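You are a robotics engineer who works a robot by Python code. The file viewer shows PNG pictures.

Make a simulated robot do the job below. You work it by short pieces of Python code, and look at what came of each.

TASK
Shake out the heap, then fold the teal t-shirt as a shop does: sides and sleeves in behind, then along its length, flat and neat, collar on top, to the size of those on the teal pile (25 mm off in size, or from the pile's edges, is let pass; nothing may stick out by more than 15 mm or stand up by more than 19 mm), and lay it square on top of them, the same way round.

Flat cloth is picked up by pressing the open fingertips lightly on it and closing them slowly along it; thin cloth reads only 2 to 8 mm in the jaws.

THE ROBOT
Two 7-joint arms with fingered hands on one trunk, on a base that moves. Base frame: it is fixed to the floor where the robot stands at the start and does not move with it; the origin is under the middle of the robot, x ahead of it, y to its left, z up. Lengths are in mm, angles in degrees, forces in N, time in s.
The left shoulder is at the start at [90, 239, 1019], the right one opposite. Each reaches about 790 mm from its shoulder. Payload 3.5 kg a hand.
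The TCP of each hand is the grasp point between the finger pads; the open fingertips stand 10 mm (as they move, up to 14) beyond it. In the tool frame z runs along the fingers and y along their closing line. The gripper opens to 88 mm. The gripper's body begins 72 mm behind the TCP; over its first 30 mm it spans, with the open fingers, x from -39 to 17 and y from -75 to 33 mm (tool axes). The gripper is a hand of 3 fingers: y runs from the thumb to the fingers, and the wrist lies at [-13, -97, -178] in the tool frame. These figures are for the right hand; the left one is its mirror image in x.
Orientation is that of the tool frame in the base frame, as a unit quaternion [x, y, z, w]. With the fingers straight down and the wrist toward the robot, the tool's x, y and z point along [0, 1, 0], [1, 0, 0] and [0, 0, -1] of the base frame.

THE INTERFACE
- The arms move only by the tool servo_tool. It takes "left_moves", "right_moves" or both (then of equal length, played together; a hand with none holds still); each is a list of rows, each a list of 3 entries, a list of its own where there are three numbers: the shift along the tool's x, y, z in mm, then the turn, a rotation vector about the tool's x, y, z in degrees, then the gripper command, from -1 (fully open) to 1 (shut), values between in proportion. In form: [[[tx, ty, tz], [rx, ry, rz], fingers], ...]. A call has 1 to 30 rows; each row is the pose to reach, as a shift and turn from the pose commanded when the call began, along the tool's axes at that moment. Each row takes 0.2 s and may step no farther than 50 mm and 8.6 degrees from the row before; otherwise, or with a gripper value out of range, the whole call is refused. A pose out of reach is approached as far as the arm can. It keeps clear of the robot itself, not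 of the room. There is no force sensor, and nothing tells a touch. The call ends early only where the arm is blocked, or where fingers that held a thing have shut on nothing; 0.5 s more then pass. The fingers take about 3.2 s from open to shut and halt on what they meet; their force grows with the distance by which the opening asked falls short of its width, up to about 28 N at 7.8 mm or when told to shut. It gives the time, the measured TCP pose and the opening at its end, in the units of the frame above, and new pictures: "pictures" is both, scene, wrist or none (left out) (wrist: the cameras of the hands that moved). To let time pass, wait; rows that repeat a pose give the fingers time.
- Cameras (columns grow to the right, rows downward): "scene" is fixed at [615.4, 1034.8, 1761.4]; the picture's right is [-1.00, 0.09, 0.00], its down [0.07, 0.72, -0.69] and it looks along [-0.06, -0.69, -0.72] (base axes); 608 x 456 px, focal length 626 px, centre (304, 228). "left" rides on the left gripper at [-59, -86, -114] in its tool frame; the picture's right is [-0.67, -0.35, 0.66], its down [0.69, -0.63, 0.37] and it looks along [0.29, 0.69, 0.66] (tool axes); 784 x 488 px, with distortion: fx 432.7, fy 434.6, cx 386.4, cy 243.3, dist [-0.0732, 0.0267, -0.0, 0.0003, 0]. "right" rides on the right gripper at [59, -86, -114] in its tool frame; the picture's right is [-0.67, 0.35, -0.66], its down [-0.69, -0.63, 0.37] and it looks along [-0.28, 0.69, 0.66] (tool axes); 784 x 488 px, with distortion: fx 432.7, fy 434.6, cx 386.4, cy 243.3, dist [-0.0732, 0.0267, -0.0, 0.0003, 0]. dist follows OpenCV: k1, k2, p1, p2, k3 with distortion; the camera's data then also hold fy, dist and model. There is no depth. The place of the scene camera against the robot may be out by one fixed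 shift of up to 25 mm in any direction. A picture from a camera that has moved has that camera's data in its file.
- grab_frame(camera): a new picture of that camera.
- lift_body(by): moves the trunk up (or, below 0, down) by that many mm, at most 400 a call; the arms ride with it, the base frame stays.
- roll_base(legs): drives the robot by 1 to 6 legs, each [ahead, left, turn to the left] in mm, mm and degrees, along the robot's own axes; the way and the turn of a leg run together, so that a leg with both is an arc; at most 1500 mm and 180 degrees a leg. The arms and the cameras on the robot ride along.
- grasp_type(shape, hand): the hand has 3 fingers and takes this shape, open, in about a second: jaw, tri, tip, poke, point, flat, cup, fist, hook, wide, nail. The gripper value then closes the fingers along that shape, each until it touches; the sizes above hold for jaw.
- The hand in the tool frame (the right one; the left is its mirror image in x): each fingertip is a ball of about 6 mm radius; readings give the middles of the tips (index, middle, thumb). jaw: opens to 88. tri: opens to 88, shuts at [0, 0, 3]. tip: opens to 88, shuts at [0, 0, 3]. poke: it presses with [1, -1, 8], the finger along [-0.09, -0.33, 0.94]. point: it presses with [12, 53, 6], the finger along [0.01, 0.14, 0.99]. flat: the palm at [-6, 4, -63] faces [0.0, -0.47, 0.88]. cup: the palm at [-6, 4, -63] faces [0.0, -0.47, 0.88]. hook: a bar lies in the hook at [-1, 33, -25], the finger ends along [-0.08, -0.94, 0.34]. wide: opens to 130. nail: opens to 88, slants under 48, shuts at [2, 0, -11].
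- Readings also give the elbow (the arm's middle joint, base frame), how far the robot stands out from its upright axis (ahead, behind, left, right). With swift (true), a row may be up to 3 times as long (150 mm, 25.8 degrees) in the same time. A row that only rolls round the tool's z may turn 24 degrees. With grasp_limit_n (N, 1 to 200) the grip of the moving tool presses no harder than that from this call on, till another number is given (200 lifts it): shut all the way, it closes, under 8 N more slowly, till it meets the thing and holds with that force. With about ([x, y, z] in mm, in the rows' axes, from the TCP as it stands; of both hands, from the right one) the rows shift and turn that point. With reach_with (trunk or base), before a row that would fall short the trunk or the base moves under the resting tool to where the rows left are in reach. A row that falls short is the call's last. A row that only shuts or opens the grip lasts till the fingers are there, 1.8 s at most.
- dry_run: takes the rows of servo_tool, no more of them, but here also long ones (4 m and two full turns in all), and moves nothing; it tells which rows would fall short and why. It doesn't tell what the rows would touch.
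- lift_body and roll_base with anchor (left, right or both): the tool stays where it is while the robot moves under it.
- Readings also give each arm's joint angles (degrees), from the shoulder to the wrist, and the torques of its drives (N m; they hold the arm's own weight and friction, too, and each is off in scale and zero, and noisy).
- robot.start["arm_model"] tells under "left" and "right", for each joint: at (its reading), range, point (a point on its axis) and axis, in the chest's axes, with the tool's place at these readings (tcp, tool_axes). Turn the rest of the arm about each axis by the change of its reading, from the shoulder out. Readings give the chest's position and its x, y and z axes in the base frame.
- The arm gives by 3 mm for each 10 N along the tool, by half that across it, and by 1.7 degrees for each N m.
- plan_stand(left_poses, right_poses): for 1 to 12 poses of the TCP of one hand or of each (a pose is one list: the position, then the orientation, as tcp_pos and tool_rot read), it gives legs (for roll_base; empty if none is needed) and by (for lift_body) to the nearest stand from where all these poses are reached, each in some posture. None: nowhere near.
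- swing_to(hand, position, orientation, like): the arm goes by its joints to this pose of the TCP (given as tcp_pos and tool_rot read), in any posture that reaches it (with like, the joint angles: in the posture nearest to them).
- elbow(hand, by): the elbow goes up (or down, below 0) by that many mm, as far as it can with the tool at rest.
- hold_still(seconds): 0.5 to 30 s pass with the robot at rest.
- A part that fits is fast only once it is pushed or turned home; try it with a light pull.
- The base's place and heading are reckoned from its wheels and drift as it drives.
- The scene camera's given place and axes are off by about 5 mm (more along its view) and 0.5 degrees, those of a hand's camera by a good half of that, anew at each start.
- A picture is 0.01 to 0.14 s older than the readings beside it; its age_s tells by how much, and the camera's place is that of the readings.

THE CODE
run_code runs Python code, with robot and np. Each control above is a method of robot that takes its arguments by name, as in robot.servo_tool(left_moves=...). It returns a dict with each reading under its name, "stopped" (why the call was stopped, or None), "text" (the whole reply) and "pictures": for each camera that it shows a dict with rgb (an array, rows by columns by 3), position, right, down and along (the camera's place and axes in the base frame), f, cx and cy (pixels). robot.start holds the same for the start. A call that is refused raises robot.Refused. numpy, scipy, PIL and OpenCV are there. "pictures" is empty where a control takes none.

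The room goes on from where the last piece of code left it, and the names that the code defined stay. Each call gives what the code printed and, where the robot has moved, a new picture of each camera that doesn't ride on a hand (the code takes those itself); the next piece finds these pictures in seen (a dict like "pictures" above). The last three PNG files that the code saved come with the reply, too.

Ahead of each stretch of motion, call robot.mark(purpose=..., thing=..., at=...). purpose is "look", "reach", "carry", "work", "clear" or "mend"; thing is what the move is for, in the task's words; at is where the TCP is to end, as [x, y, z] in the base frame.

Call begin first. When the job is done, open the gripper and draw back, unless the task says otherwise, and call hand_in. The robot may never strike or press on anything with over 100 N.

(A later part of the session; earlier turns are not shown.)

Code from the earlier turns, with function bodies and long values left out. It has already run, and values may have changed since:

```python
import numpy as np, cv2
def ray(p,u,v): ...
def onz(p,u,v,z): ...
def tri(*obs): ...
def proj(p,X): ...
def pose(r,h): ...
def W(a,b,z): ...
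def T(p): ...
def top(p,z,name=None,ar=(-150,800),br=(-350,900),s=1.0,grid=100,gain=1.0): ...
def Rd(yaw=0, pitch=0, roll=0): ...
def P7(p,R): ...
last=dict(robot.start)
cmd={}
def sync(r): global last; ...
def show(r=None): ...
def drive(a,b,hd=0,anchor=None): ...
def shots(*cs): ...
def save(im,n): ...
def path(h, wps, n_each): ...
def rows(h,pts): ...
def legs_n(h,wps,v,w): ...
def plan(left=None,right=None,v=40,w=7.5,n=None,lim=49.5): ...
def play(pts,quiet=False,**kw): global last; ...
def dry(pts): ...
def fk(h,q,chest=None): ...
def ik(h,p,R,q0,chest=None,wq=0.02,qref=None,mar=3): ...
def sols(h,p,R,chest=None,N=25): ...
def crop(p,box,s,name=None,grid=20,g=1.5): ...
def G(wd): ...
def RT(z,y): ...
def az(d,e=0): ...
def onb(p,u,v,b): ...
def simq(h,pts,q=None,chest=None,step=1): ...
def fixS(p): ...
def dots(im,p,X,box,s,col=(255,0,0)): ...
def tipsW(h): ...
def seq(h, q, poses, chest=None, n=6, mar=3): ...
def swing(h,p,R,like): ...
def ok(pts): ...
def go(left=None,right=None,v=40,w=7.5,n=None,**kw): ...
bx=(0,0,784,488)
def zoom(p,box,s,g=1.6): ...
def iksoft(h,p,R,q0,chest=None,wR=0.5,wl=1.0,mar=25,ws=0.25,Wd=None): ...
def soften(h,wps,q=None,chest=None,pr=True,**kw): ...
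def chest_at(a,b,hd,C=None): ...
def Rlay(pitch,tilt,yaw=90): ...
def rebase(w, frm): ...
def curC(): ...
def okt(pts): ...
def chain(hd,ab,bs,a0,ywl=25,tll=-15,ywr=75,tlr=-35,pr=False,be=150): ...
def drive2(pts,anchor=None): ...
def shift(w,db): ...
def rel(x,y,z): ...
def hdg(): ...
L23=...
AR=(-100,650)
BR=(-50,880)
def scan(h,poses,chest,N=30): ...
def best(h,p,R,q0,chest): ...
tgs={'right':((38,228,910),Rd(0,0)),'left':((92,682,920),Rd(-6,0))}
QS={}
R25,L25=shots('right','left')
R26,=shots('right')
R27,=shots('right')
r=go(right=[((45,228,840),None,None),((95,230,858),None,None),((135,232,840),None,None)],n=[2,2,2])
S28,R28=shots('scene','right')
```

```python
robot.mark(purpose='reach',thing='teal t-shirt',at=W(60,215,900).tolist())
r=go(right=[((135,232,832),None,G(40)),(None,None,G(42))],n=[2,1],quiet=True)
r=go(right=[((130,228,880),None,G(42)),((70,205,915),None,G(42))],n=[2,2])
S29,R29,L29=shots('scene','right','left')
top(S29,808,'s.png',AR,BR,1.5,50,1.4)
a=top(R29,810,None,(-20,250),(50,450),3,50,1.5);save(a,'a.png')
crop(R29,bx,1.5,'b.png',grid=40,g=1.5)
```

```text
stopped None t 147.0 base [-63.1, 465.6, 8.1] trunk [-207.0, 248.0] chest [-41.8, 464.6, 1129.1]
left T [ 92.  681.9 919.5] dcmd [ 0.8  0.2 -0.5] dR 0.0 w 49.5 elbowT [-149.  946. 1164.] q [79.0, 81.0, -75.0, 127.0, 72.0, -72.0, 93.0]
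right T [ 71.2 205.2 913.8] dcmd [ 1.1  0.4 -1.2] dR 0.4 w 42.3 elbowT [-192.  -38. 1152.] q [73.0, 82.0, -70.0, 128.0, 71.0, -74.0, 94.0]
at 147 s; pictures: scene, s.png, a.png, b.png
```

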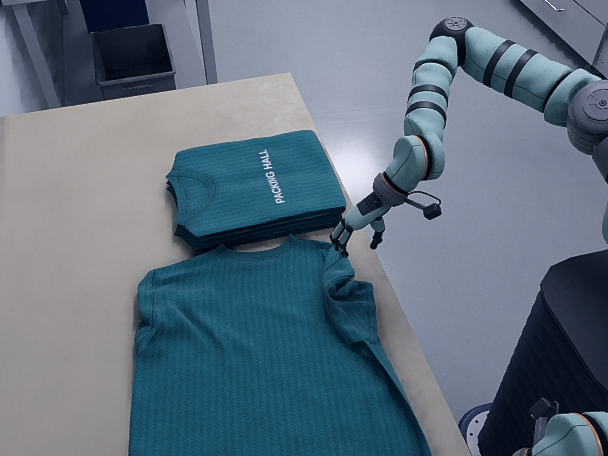

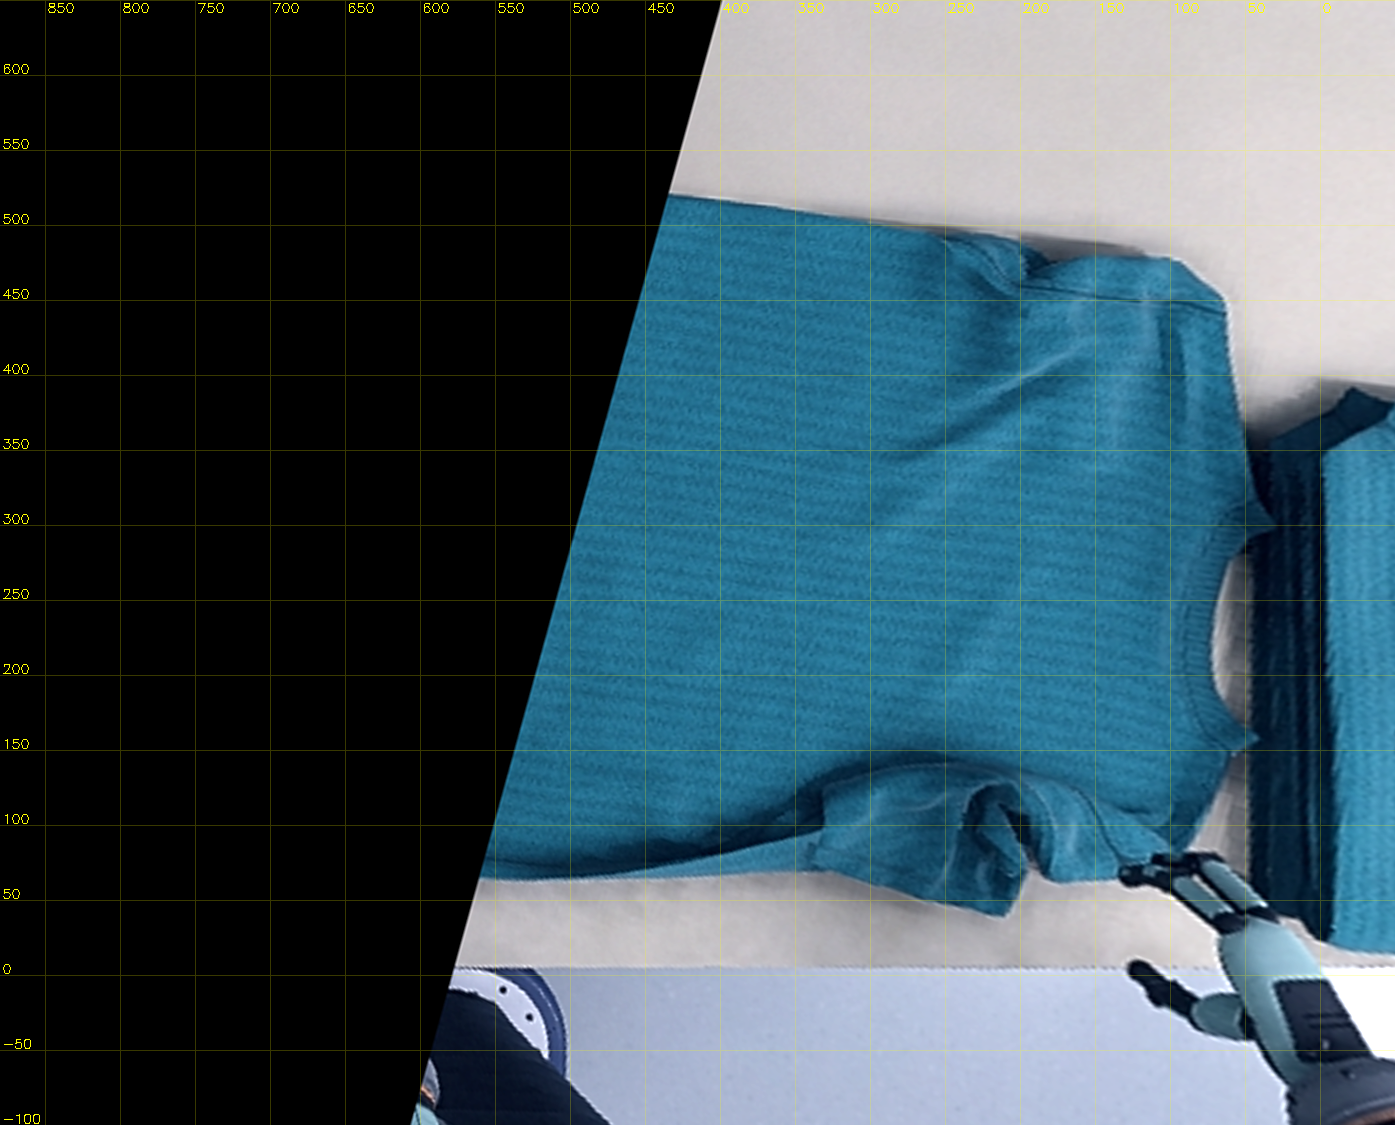

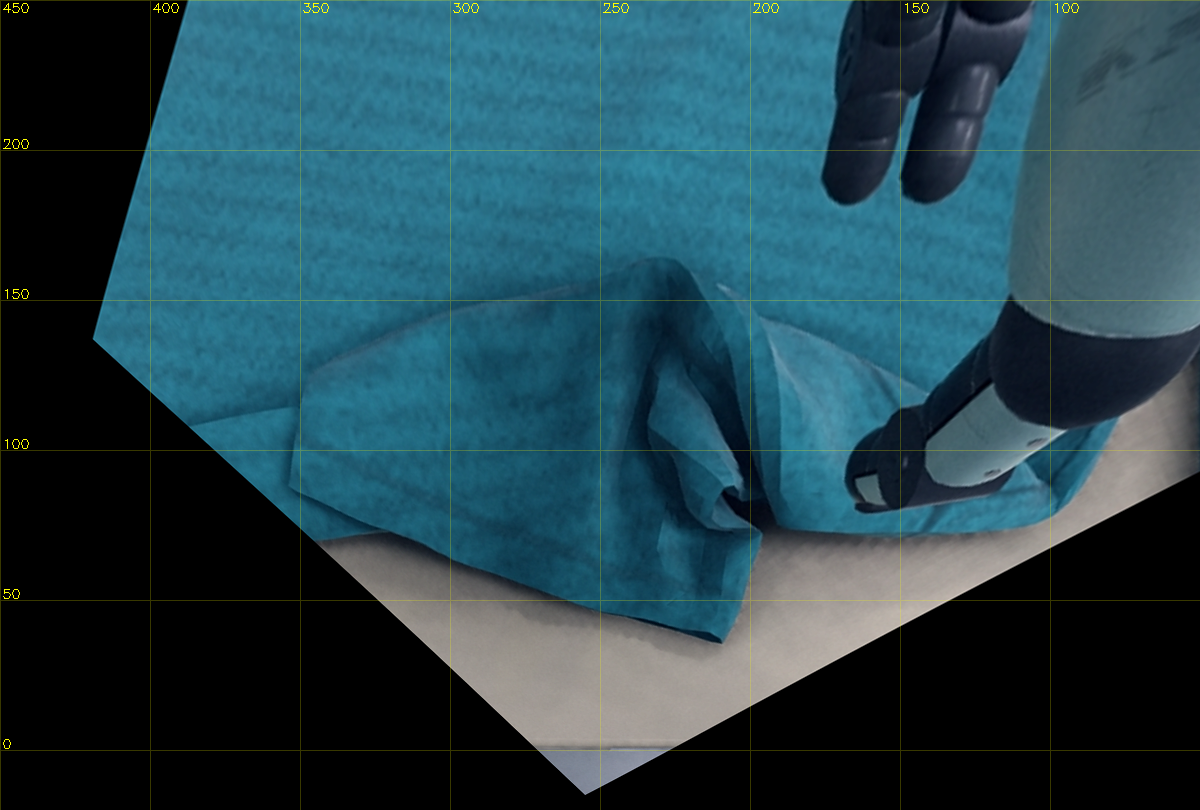

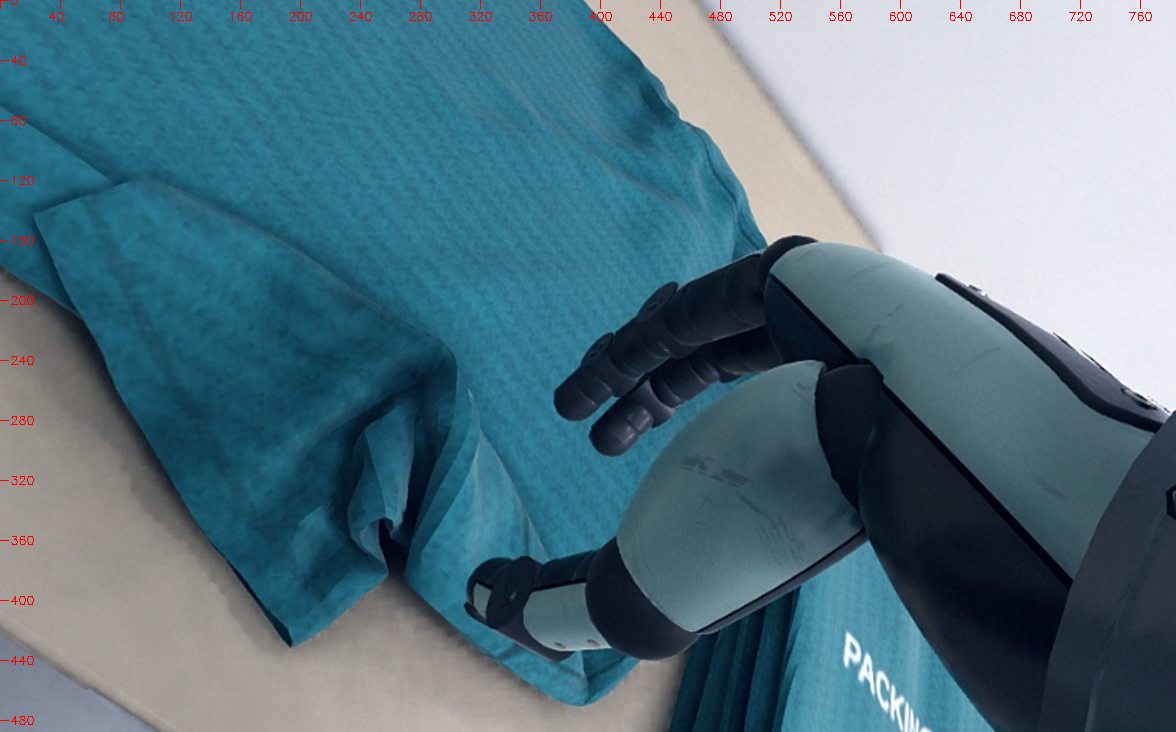

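```python
a=top(L29,808,None,(0,600),(450,780),2,50,1.5);b=top(L23,808,None,(0,600),(450,780),2,50,1.5);save(np.hstack([a,b]),'a.png')
print(T(tri((L29,512,418),(L23,523,383))[0]).round(),T(tri((L29,307,83),(L23,295,128))[0]).round())
```

```text
[ 82. 706. 816.] [541. 659. 818.]
at 147 s; pictures: a.png
```

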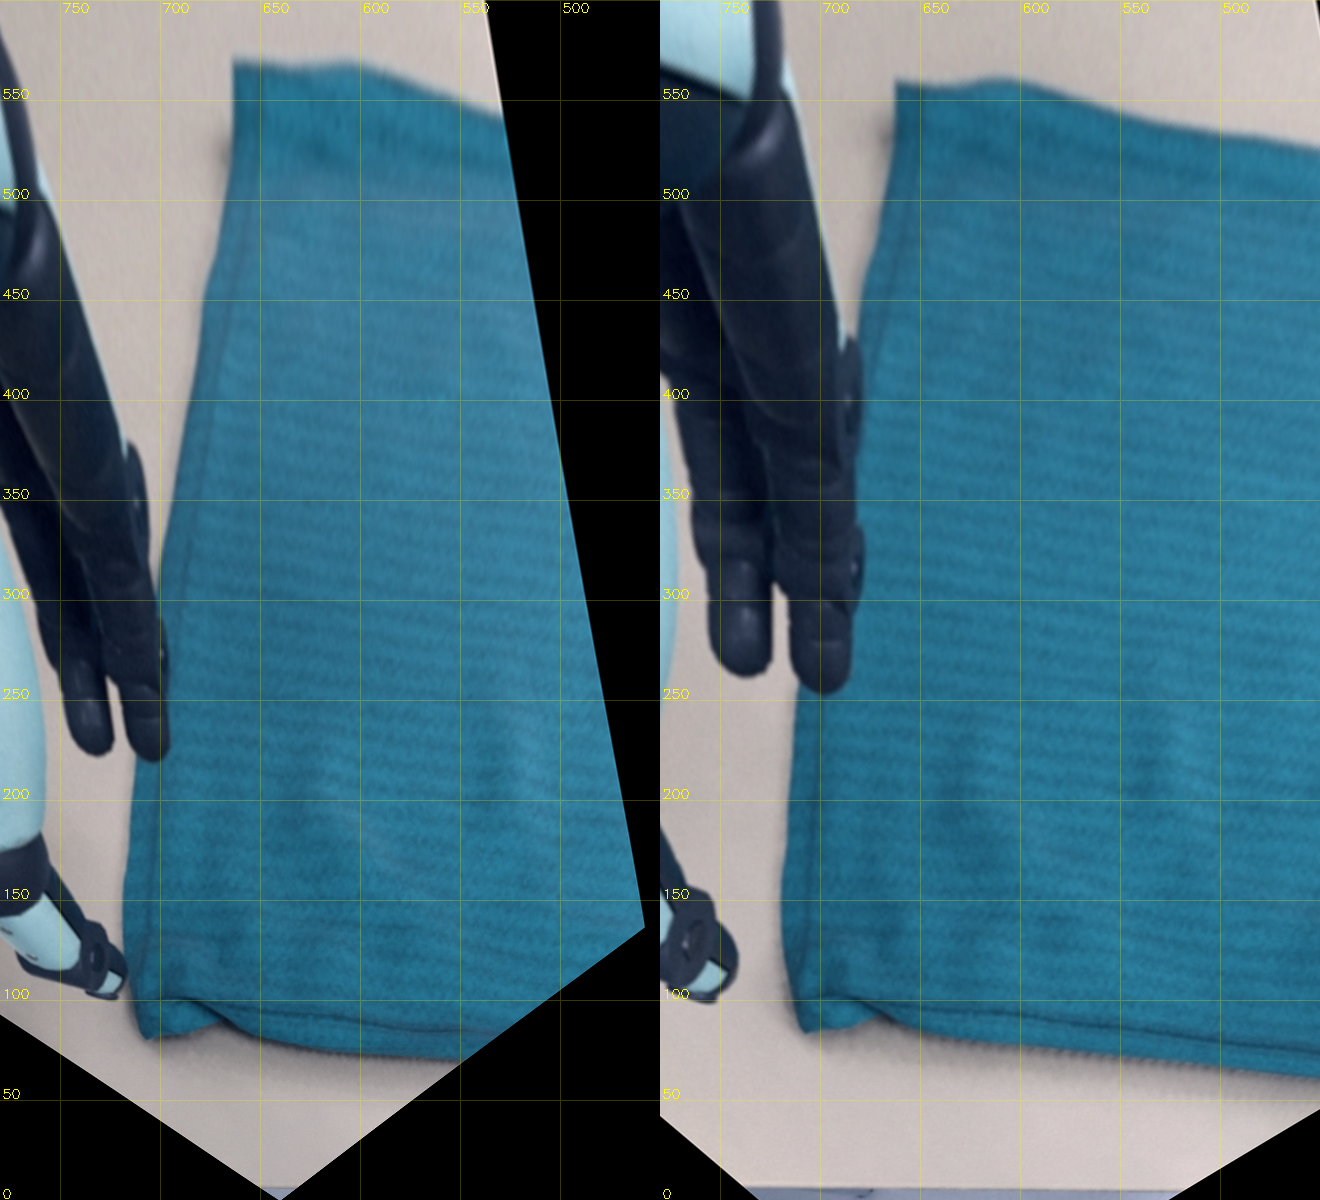

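```python
robot.mark(purpose='reach',thing='teal t-shirt',at=W(91,682,810).tolist())
r=go(left=[((91,682,845),Rd(-7,0),G(36)),((91,682,810.5),None,G(36))],right=[((45,222,845),Rd(-8,0),G(33)),((43,224,810.5),None,G(33))],n=[3,3])
L30,R30=shots('left','right')
r=go(left=[(None,None,1)],right=[(None,None,1)],n=[1])
L31,R31=shots('left','right')
b2=(200,150,600,488)
save(np.vstack([np.hstack([crop(L30,b2,1.8),crop(R30,b2,1.8)]),np.hstack([crop(L31,b2,1.8),crop(R31,b2,1.8)])]),'a.png')
```

```text
stopped None t 148.7 base [-63.1, 465.5, 8.1] trunk [-207.0, 248.0] chest [-42.5, 464.3, 1128.2]
left T [ 91.1 681.4 811.4] dcmd [ 0.2 -0.6  0.9] dR 0.1 w 36.9 elbowT [-137.  938. 1098.] q [65.0, 73.0, -78.0, 120.0, 52.0, -65.0, 96.0]
right T [ 43.6 224.4 810.9] dcmd [0.5 0.5 0.4] dR 0.6 w 33.6 elbowT [-171.  -23. 1084.] q [62.0, 71.0, -77.0, 127.0, 52.0, -82.0, 115.0]
stopped None t 151.6 base [-63.1, 465.6, 8.1] trunk [-207.0, 248.0] chest [-42.6, 464.4, 1128.0]
left T [ 91.1 681.7 812.1] dcmd [ 0.2 -0.3  1.6] dR 0.3 w 0.0 elbowT [-137.  938. 1099.] q [65.0, 73.0, -78.0, 120.0, 52.0, -65.0, 95.0]
right T [ 43.5 224.1 810.8] dcmd [0.4 0.2 0.3] dR 0.5 w 0.0 elbowT [-172.  -23. 1084.] q [62.0, 71.0, -76.0, 127.0, 52.0, -82.0, 115.0]
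at 152 s; pictures: scene, a.png
```

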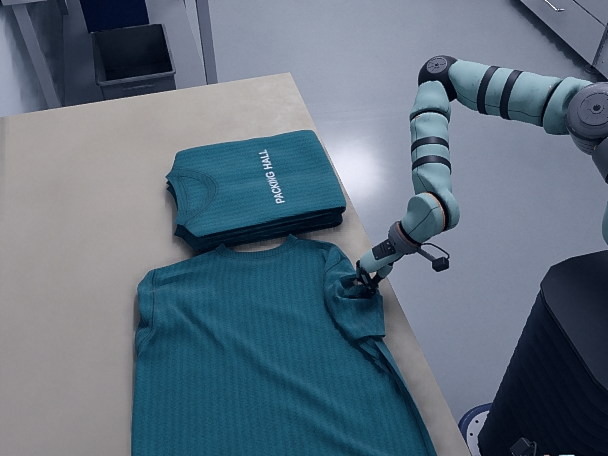

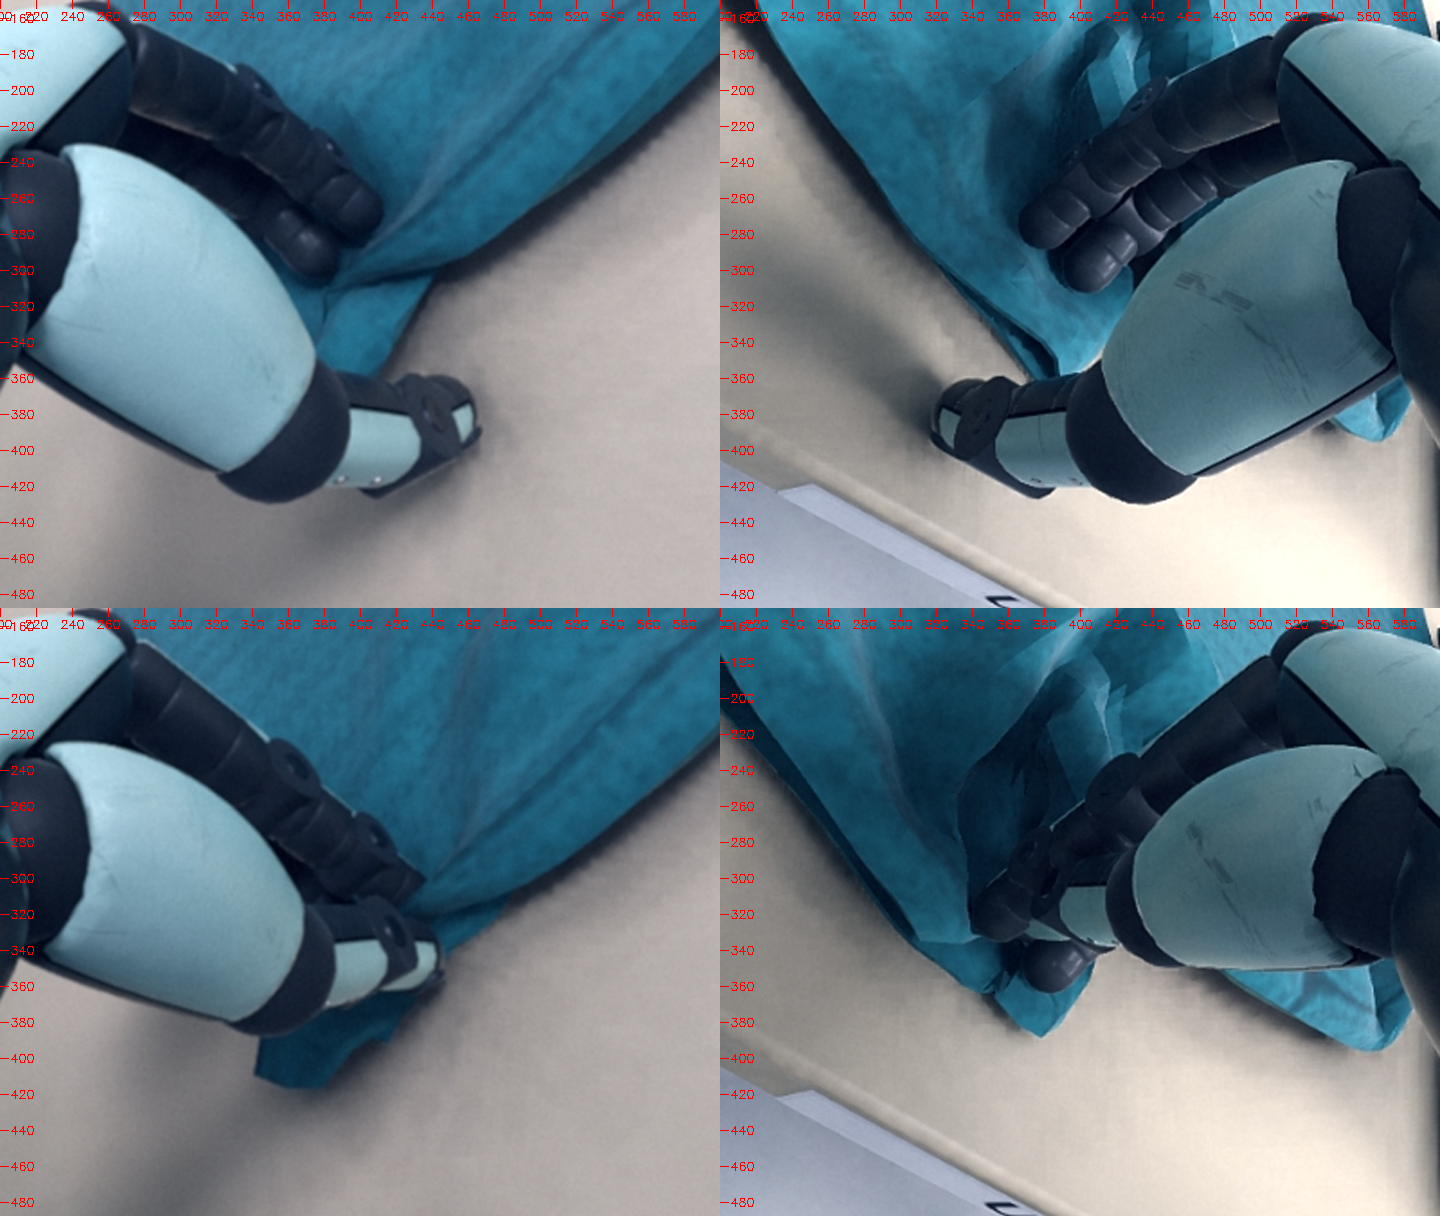

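```python
print(last['right_fingertips'],last['left_fingertips'])
b2=(260,240,500,420)
save(np.hstack([crop(L31,(300,260,520,440),3.5,g=2),crop(R31,b2,3.5,g=2)]),'a.png')
```

```text
[[5.2, -0.7, 1.1], [-9.0, -2.4, 1.9], [-1.5, 5.4, 0.9]] [[-4.3, 1.5, 3.1], [9.8, 0.7, 2.4], [-0.1, -8.1, 3.7]]
at 152 s; pictures: a.png
```

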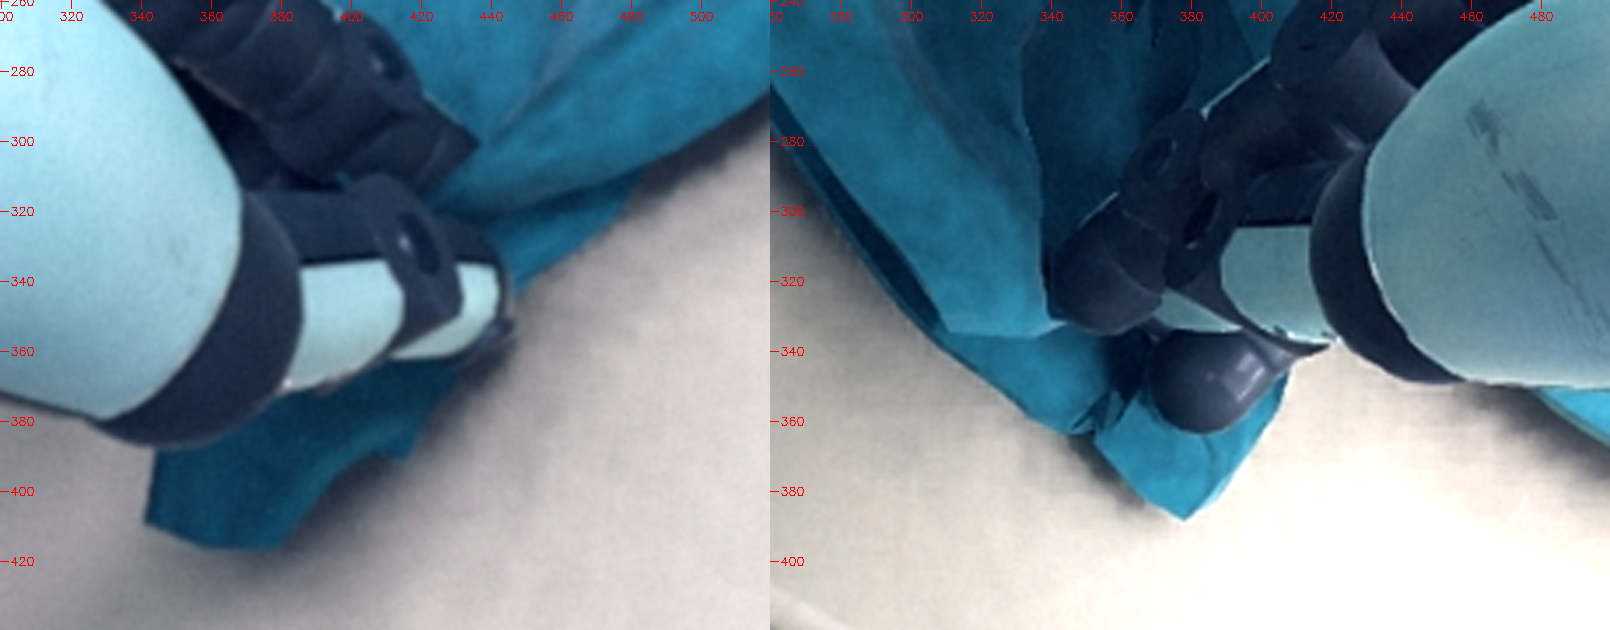

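```python
robot.mark(purpose='work',thing='teal t-shirt',at=W(95,682,845).tolist())
r=go(left=[((95,682,845),None,None)],right=[((45,222,845),None,None)],n=[3])
print(last['right_fingertips'],last['left_fingertips'])
L32,R32=shots('left','right')
b2=(200,150,600,488)
save(np.hstack([crop(L32,b2,1.8),crop(R32,b2,1.8)]),'a.png')
```

```text
stopped None t 153.6 base [-63.1, 465.5, 8.1] trunk [-207.0, 248.0] chest [-41.7, 464.5, 1128.0]
left T [ 95.8 681.9 844.9] dcmd [ 0.8  0.1 -0.1] dR 0.3 w 0.0 elbowT [-139.  942. 1118.] q [69.0, 76.0, -76.0, 122.0, 59.0, -67.0, 94.0]
right T [ 46.2 221.7 844.5] dcmd [ 1.2 -0.1 -0.5] dR 0.5 w 0.0 elbowT [-174.  -27. 1105.] q [66.0, 74.0, -74.0, 130.0, 59.0, -84.0, 114.0]
[[6.4, 1.2, 3.0], [-8.8, -5.8, -1.0], [-1.6, 6.4, -1.3]] [[-4.3, 1.5, 3.1], [10.3, -0.5, 3.1], [-0.1, -8.1, 3.7]]
at 155 s; pictures: scene, a.png
```

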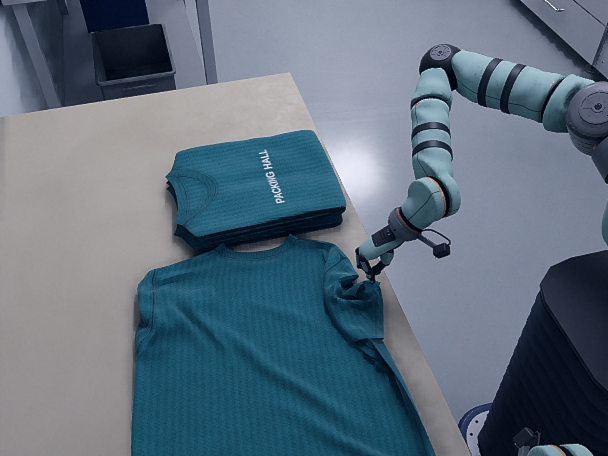

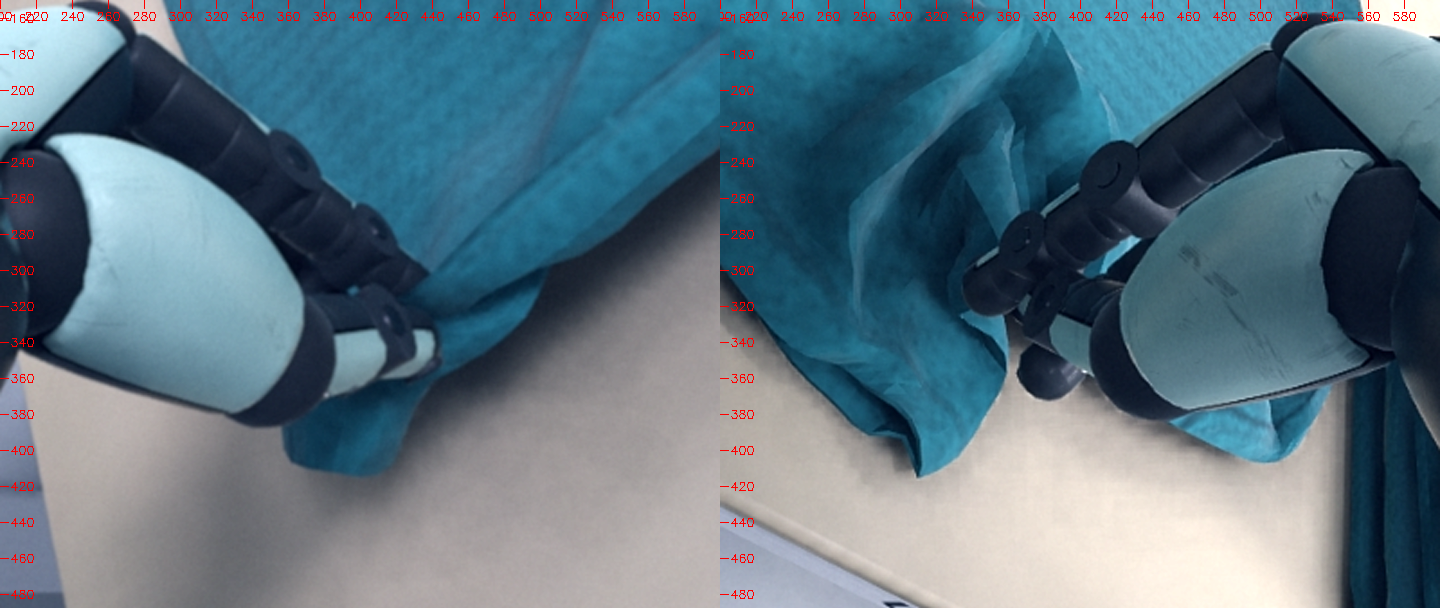

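```python
robot.mark(purpose='mend',thing='teal t-shirt',at=W(50,232,810).tolist())
r=go(right=[((46,215,862),None,G(40)),(None,None,G(40))],n=[2,1])
print(last['right_fingertips'])
S33,R33=shots('scene','right')
a=top(R33,812,None,(-20,200),(150,400),3,25,1.6);b=top(S33,812,None,(-20,200),(150,400),3,25,1.6);save(np.hstack([a,b]),'a.png')
crop(R33,bx,1.5,'b.png',grid=40,g=1.6)
```

```text
stopped None t 155.8 base [-63.1, 465.5, 8.1] trunk [-207.0, 248.0] chest [-41.7, 464.5, 1128.0]
left T [ 95.7 681.8 844.8] dcmd [ 0.8 -0.  -0.2] dR 0.3 w 0.0 elbowT [-139.  942. 1118.] q [69.0, 76.0, -76.0, 122.0, 59.0, -67.0, 94.0]
right T [ 47.1 215.3 861.3] dcmd [ 1.   0.4 -0.7] dR 0.5 w 32.4 elbowT [-180.  -32. 1118.] q [67.0, 77.0, -73.0, 131.0, 62.0, -83.0, 112.0]
[[9.4, 23.8, 4.6], [-10.7, 24.8, 4.7], [-2.8, -28.1, 0.9]]
at 156 s; pictures: scene, a.png, b.png
```

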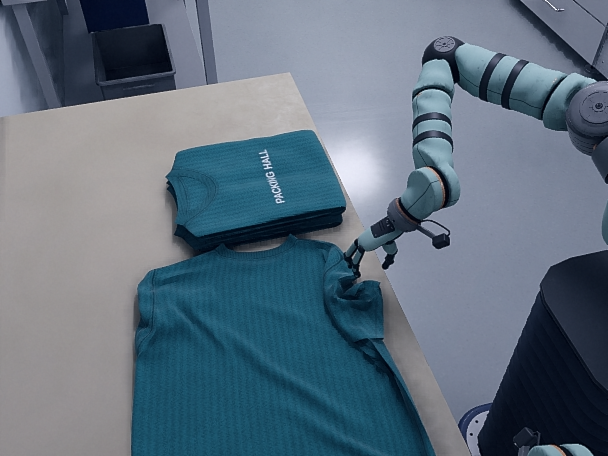

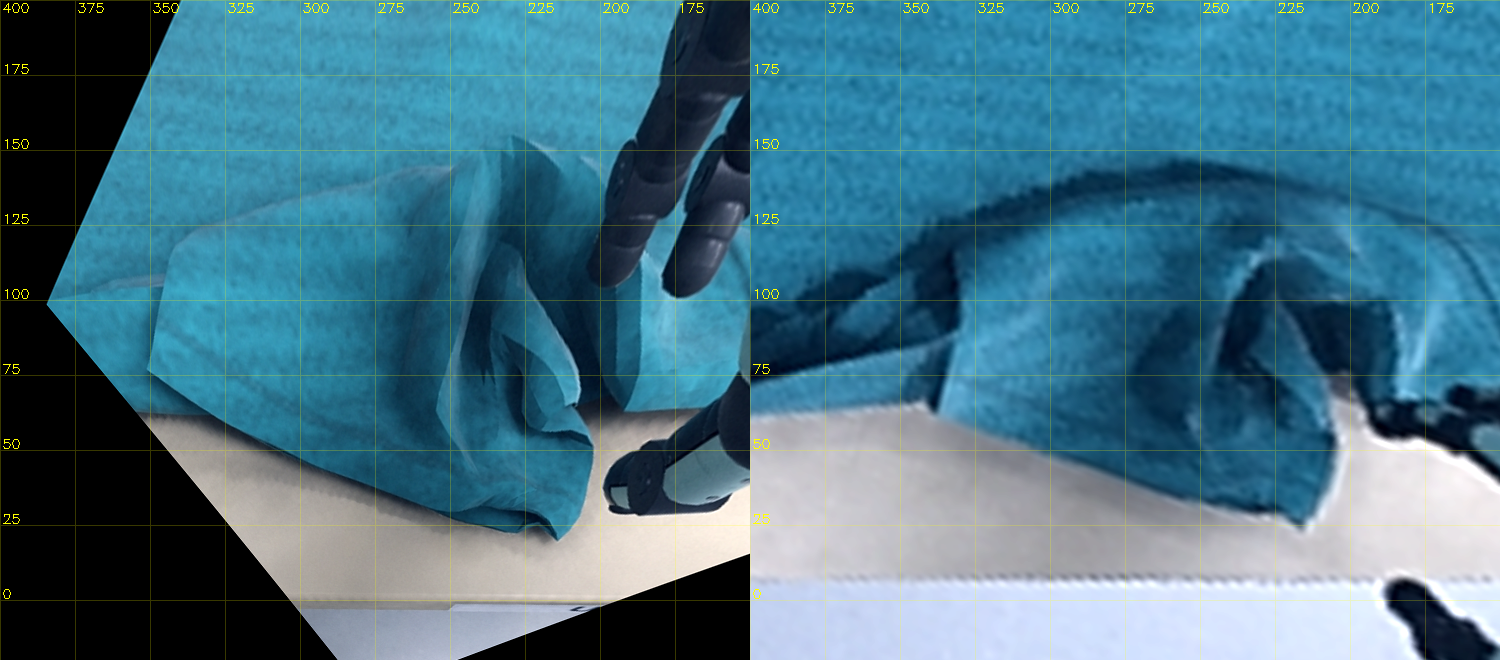

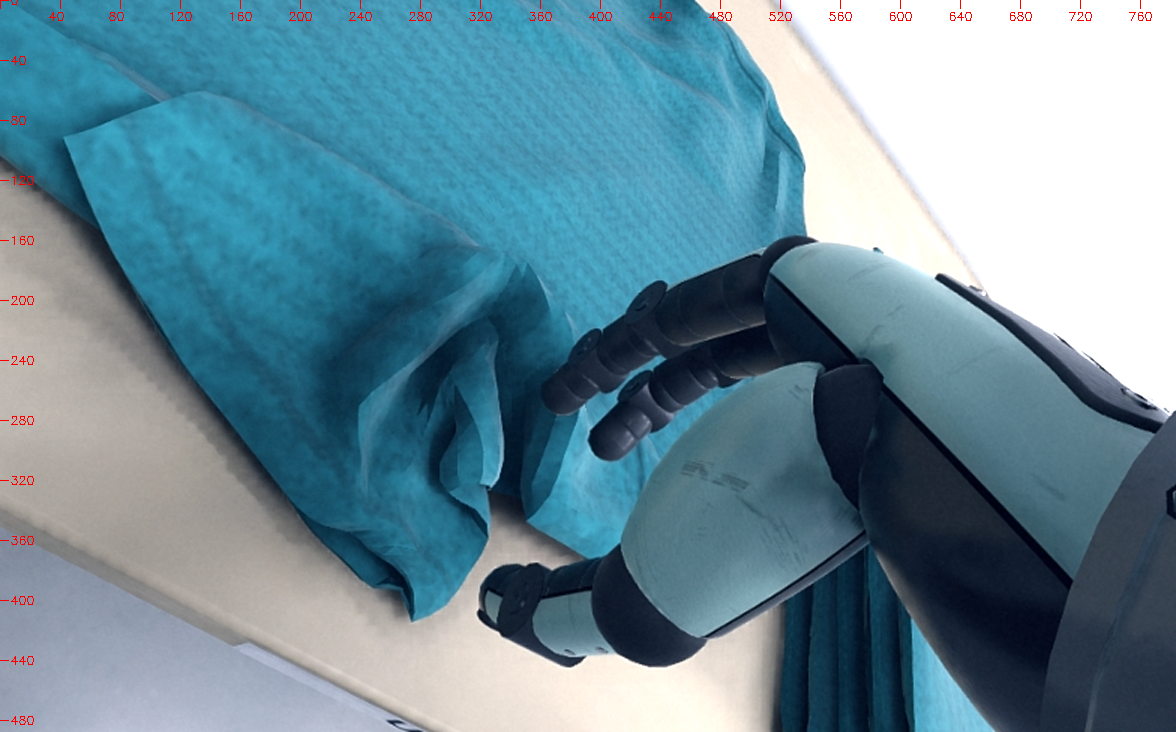

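```python
r=go(right=[((43,232,862),Rd(40,1),G(64)),((41,239,845),Rd(72,2),G(42))],w=8)
print(last['right_fingertips'])
R34,=shots('right')
crop(R34,bx,1.5,'b.png',grid=40,g=1.6)
```

```text
stopped None t 158.9 base [-63.1, 465.5, 8.1] trunk [-207.0, 248.0] chest [-41.5, 464.4, 1128.0]
left T [ 95.7 681.8 844.8] dcmd [ 0.8 -0.  -0.2] dR 0.3 w 0.0 elbowT [-139.  942. 1118.] q [69.0, 76.0, -76.0, 122.0, 59.0, -67.0, 94.0]
right T [ 42.3 239.1 844. ] dcmd [ 1.2  0.3 -1. ] dR 0.7 w 41.4 elbowT [-186.  -36. 1126.] q [68.0, 79.0, -77.0, 110.0, 122.0, -42.0, -34.0]
[[4.5, 25.1, 3.5], [-8.6, 28.1, 3.4], [0.5, -27.1, 2.4]]
at 159 s; pictures: scene, b.png
```

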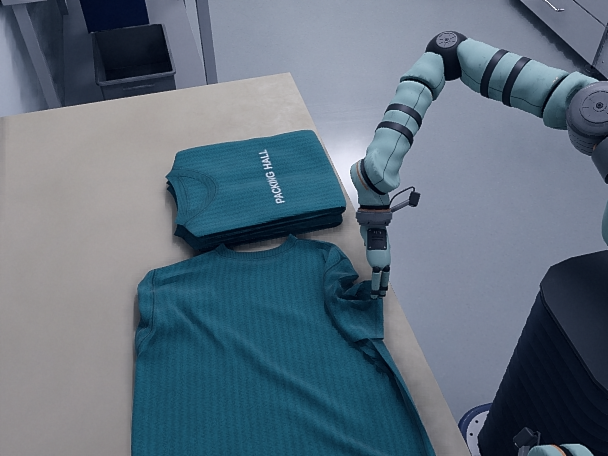

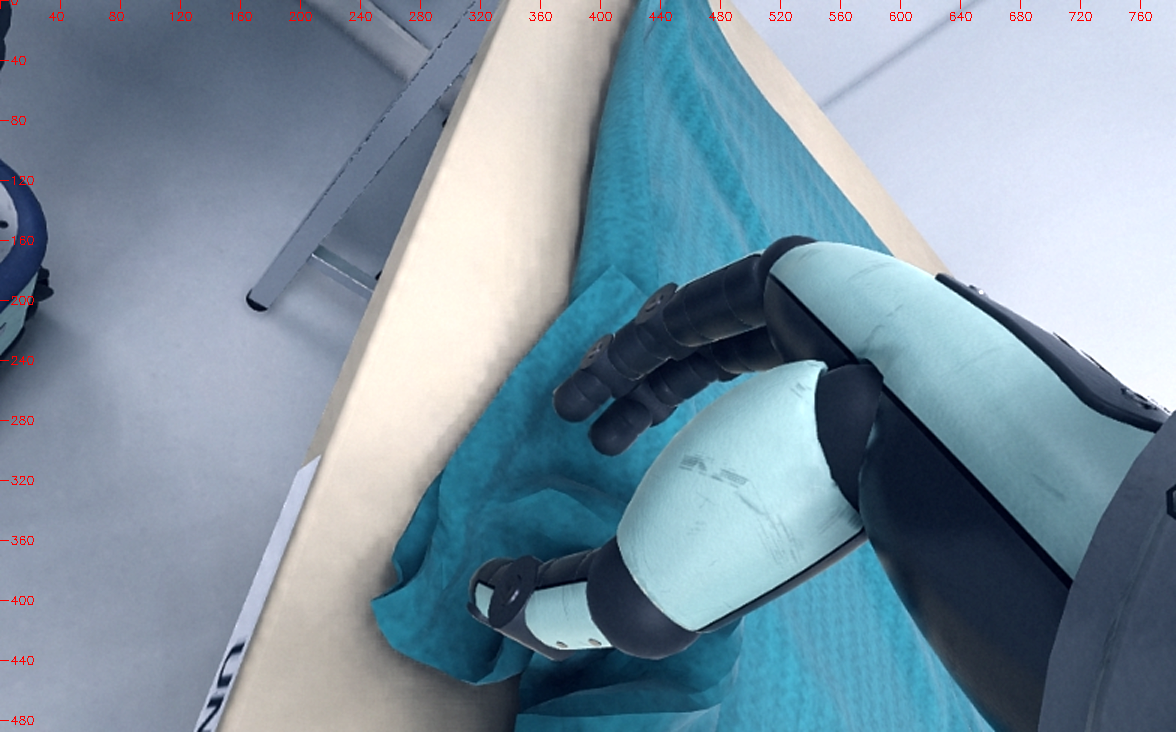

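```python
r=go(right=[((40,239,809.5),None,G(41))],n=[3]);print(last['right_fingertips'])
r=go(right=[(None,None,1)],n=[1]);print(last['right_fingertips'])
robot.mark(purpose='work',thing='teal t-shirt',at=W(45,232,870).tolist())
r=go(right=[((42,232,870),None,None)],left=[((104,682,865),None,None)],n=[3]);print(last['right_fingertips'])
S35,R35=shots('scene','right')
crop(R35,bx,1.3,'b.png',grid=40,g=1.6);crop(S35,(280,200,480,456),3.5,'s.png')
```

```text
stopped None t 160.3 base [-63.1, 465.5, 8.1] trunk [-207.0, 248.0] chest [-42.7, 464.8, 1128.1]
left T [ 95.3 682.2 844.6] dcmd [ 0.3  0.3 -0.4] dR 0.3 w 0.0 elbowT [-138.  941. 1118.] q [69.0, 76.0, -76.0, 122.0, 59.0, -67.0, 94.0]
right T [ 41.2 238.7 811.3] dcmd [ 1.2 -0.   1.8] dR 0.5 w 41.7 elbowT [-179.  -31. 1110.] q [66.0, 76.0, -79.0, 107.0, 120.0, -38.0, -36.0]
[[5.5, 26.7, 2.5], [-8.6, 28.1, 3.4], [0.5, -27.1, 2.4]]
stopped None t 163.0 base [-63.1, 465.6, 8.1] trunk [-207.0, 248.0] chest [-42.7, 464.2, 1128.2]
left T [ 95.5 682.1 845.1] dcmd [0.5 0.2 0.1] dR 0.2 w 0.0 elbowT [-139.  942. 1118.] q [69.0, 76.0, -76.0, 122.0, 59.0, -67.0, 93.0]
right T [ 40.9 238.8 811.6] dcmd [ 0.9 -0.   2.1] dR 0.5 w 0.0 elbowT [-180.  -32. 1111.] q [66.0, 76.0, -79.0, 107.0, 120.0, -38.0, -37.0]
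[[4.6, 1.1, 3.8], [-9.2, 1.1, 2.8], [-1.2, -8.7, 3.3]]
stopped None t 164.9 base [-63.1, 465.6, 8.1] trunk [-207.0, 248.0] chest [-41.5, 464.3, 1128.1]
left T [105.2 682.  865.1] dcmd [1.2 0.2 0.1] dR 0.3 w 0.0 elbowT [-138.  940. 1129.] q [71.0, 76.0, -76.0, 121.0, 63.0, -68.0, 91.0]
right T [ 42.9 231.6 869.9] dcmd [ 0.9 -0.2 -0.1] dR 0.5 w 0.0 elbowT [-192.  -39. 1141.] q [71.0, 81.0, -76.0, 111.0, 126.0, -45.0, -33.0]
[[4.6, 1.1, 3.8], [-8.2, 3.0, 3.6], [-1.2, -8.7, 3.3]]
at 165 s; pictures: scene, b.png, s.png
```

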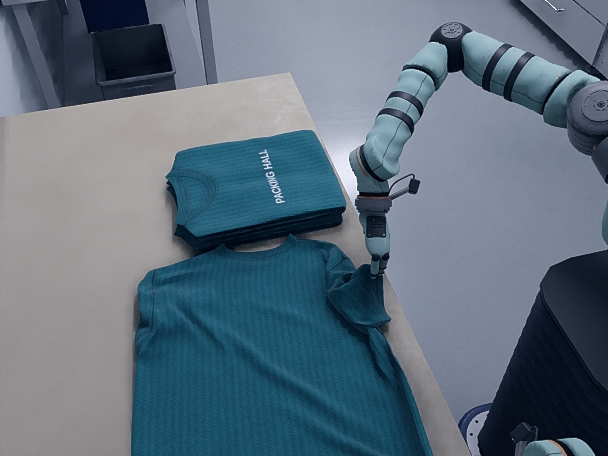

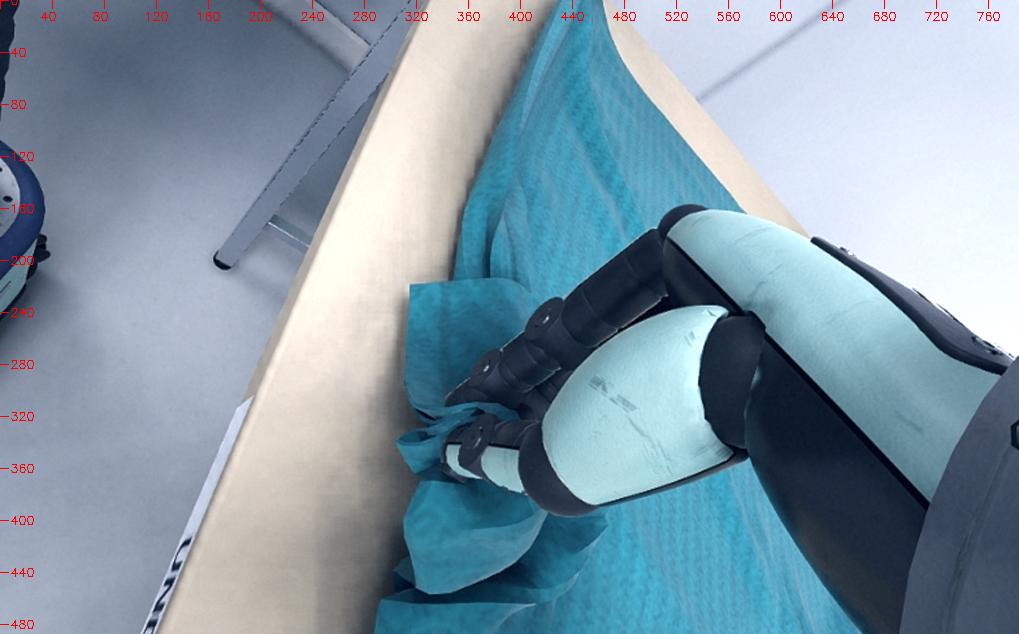

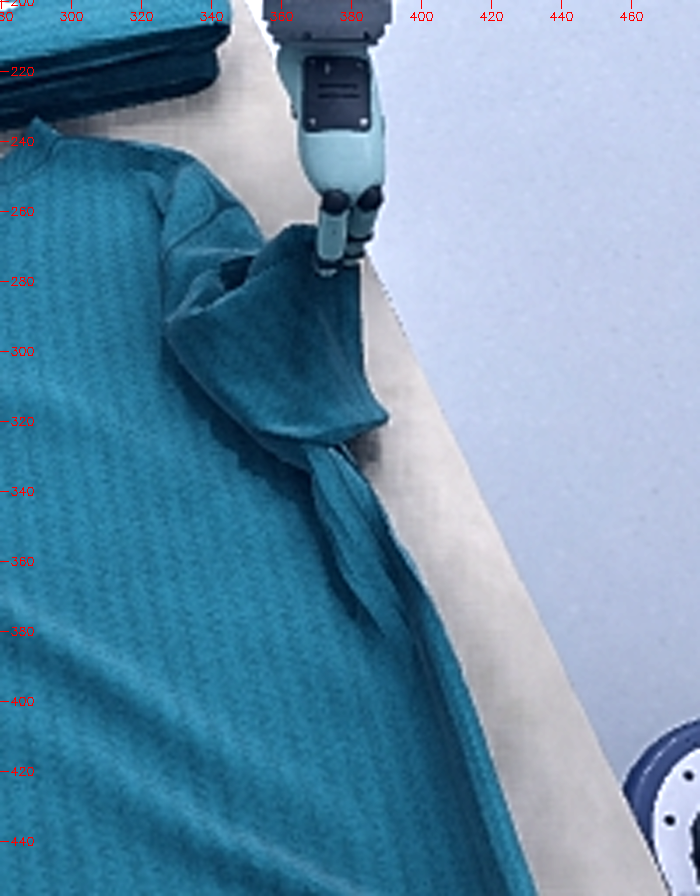

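```python
O=np.array([227,38.]);vv=np.array([0.125,0.992]);uu=np.array([0.992,-0.125])
def U(u,v,z): p=O+u*uu+v*vv;return (p[0],p[1],z)
def UV(p): d=np.array(p[:2])-O;return np.array([d@uu,d@vv,p[2]]).round()
print(UV(T(cmd['left'][0])),UV(T(cmd['right'][0])))
robot.mark(purpose='work',thing='teal t-shirt',at=W(*U(22,172,850)).tolist())
r=go(left=[(U(-192,628,872),Rd(-7,-6),None)],right=[(U(-198,172,955),Rd(66,0,5),None)],v=28,quiet=True)
X,Y,h_=last['robot x, y, heading'];bT=T(np.array([X,Y,0]))
r=drive2([(bT[0]+74,bT[1]-9,hdg())])
S36,L36,R36=shots('scene','left','right')
print(UV(T(cmd['left'][0])),UV(T(cmd['right'][0])))
save(np.vstack([crop(L36,bx,1.2,grid=40,g=1.5),crop(R36,bx,1.2,grid=40,g=1.5)]),'a.png');crop(S36,(200,150,480,456),3.5,'s.png')
```

```text
[-203.  623.  865.] [-208.  169.  870.]
stopped None t 168.5 base [11.6, 462.5, 8.0] trunk [-207.0, 247.0] chest [34.5, 469.0, 1129.5]
left T [191.3 675.8 872. ] dcmd [0. 0. 0.] dR 0.0 w 0.0 elbowT [ -51.  923. 1138.] q [75.0, 75.0, -76.0, 115.0, 75.0, -69.0, 84.0]
right T [127.7 224.3 954.6] dcmd [0. 0. 0.] dR 0.0 w 0.0 elbowT [-118.  -45. 1183.] q [83.0, 84.0, -76.0, 111.0, 135.0, -57.0, -19.0]
base T [-332.5  453.3    0. ]
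[-115.  628.  872.] [-122.  172.  955.]
at 171 s; pictures: scene, a.png, s.png
```

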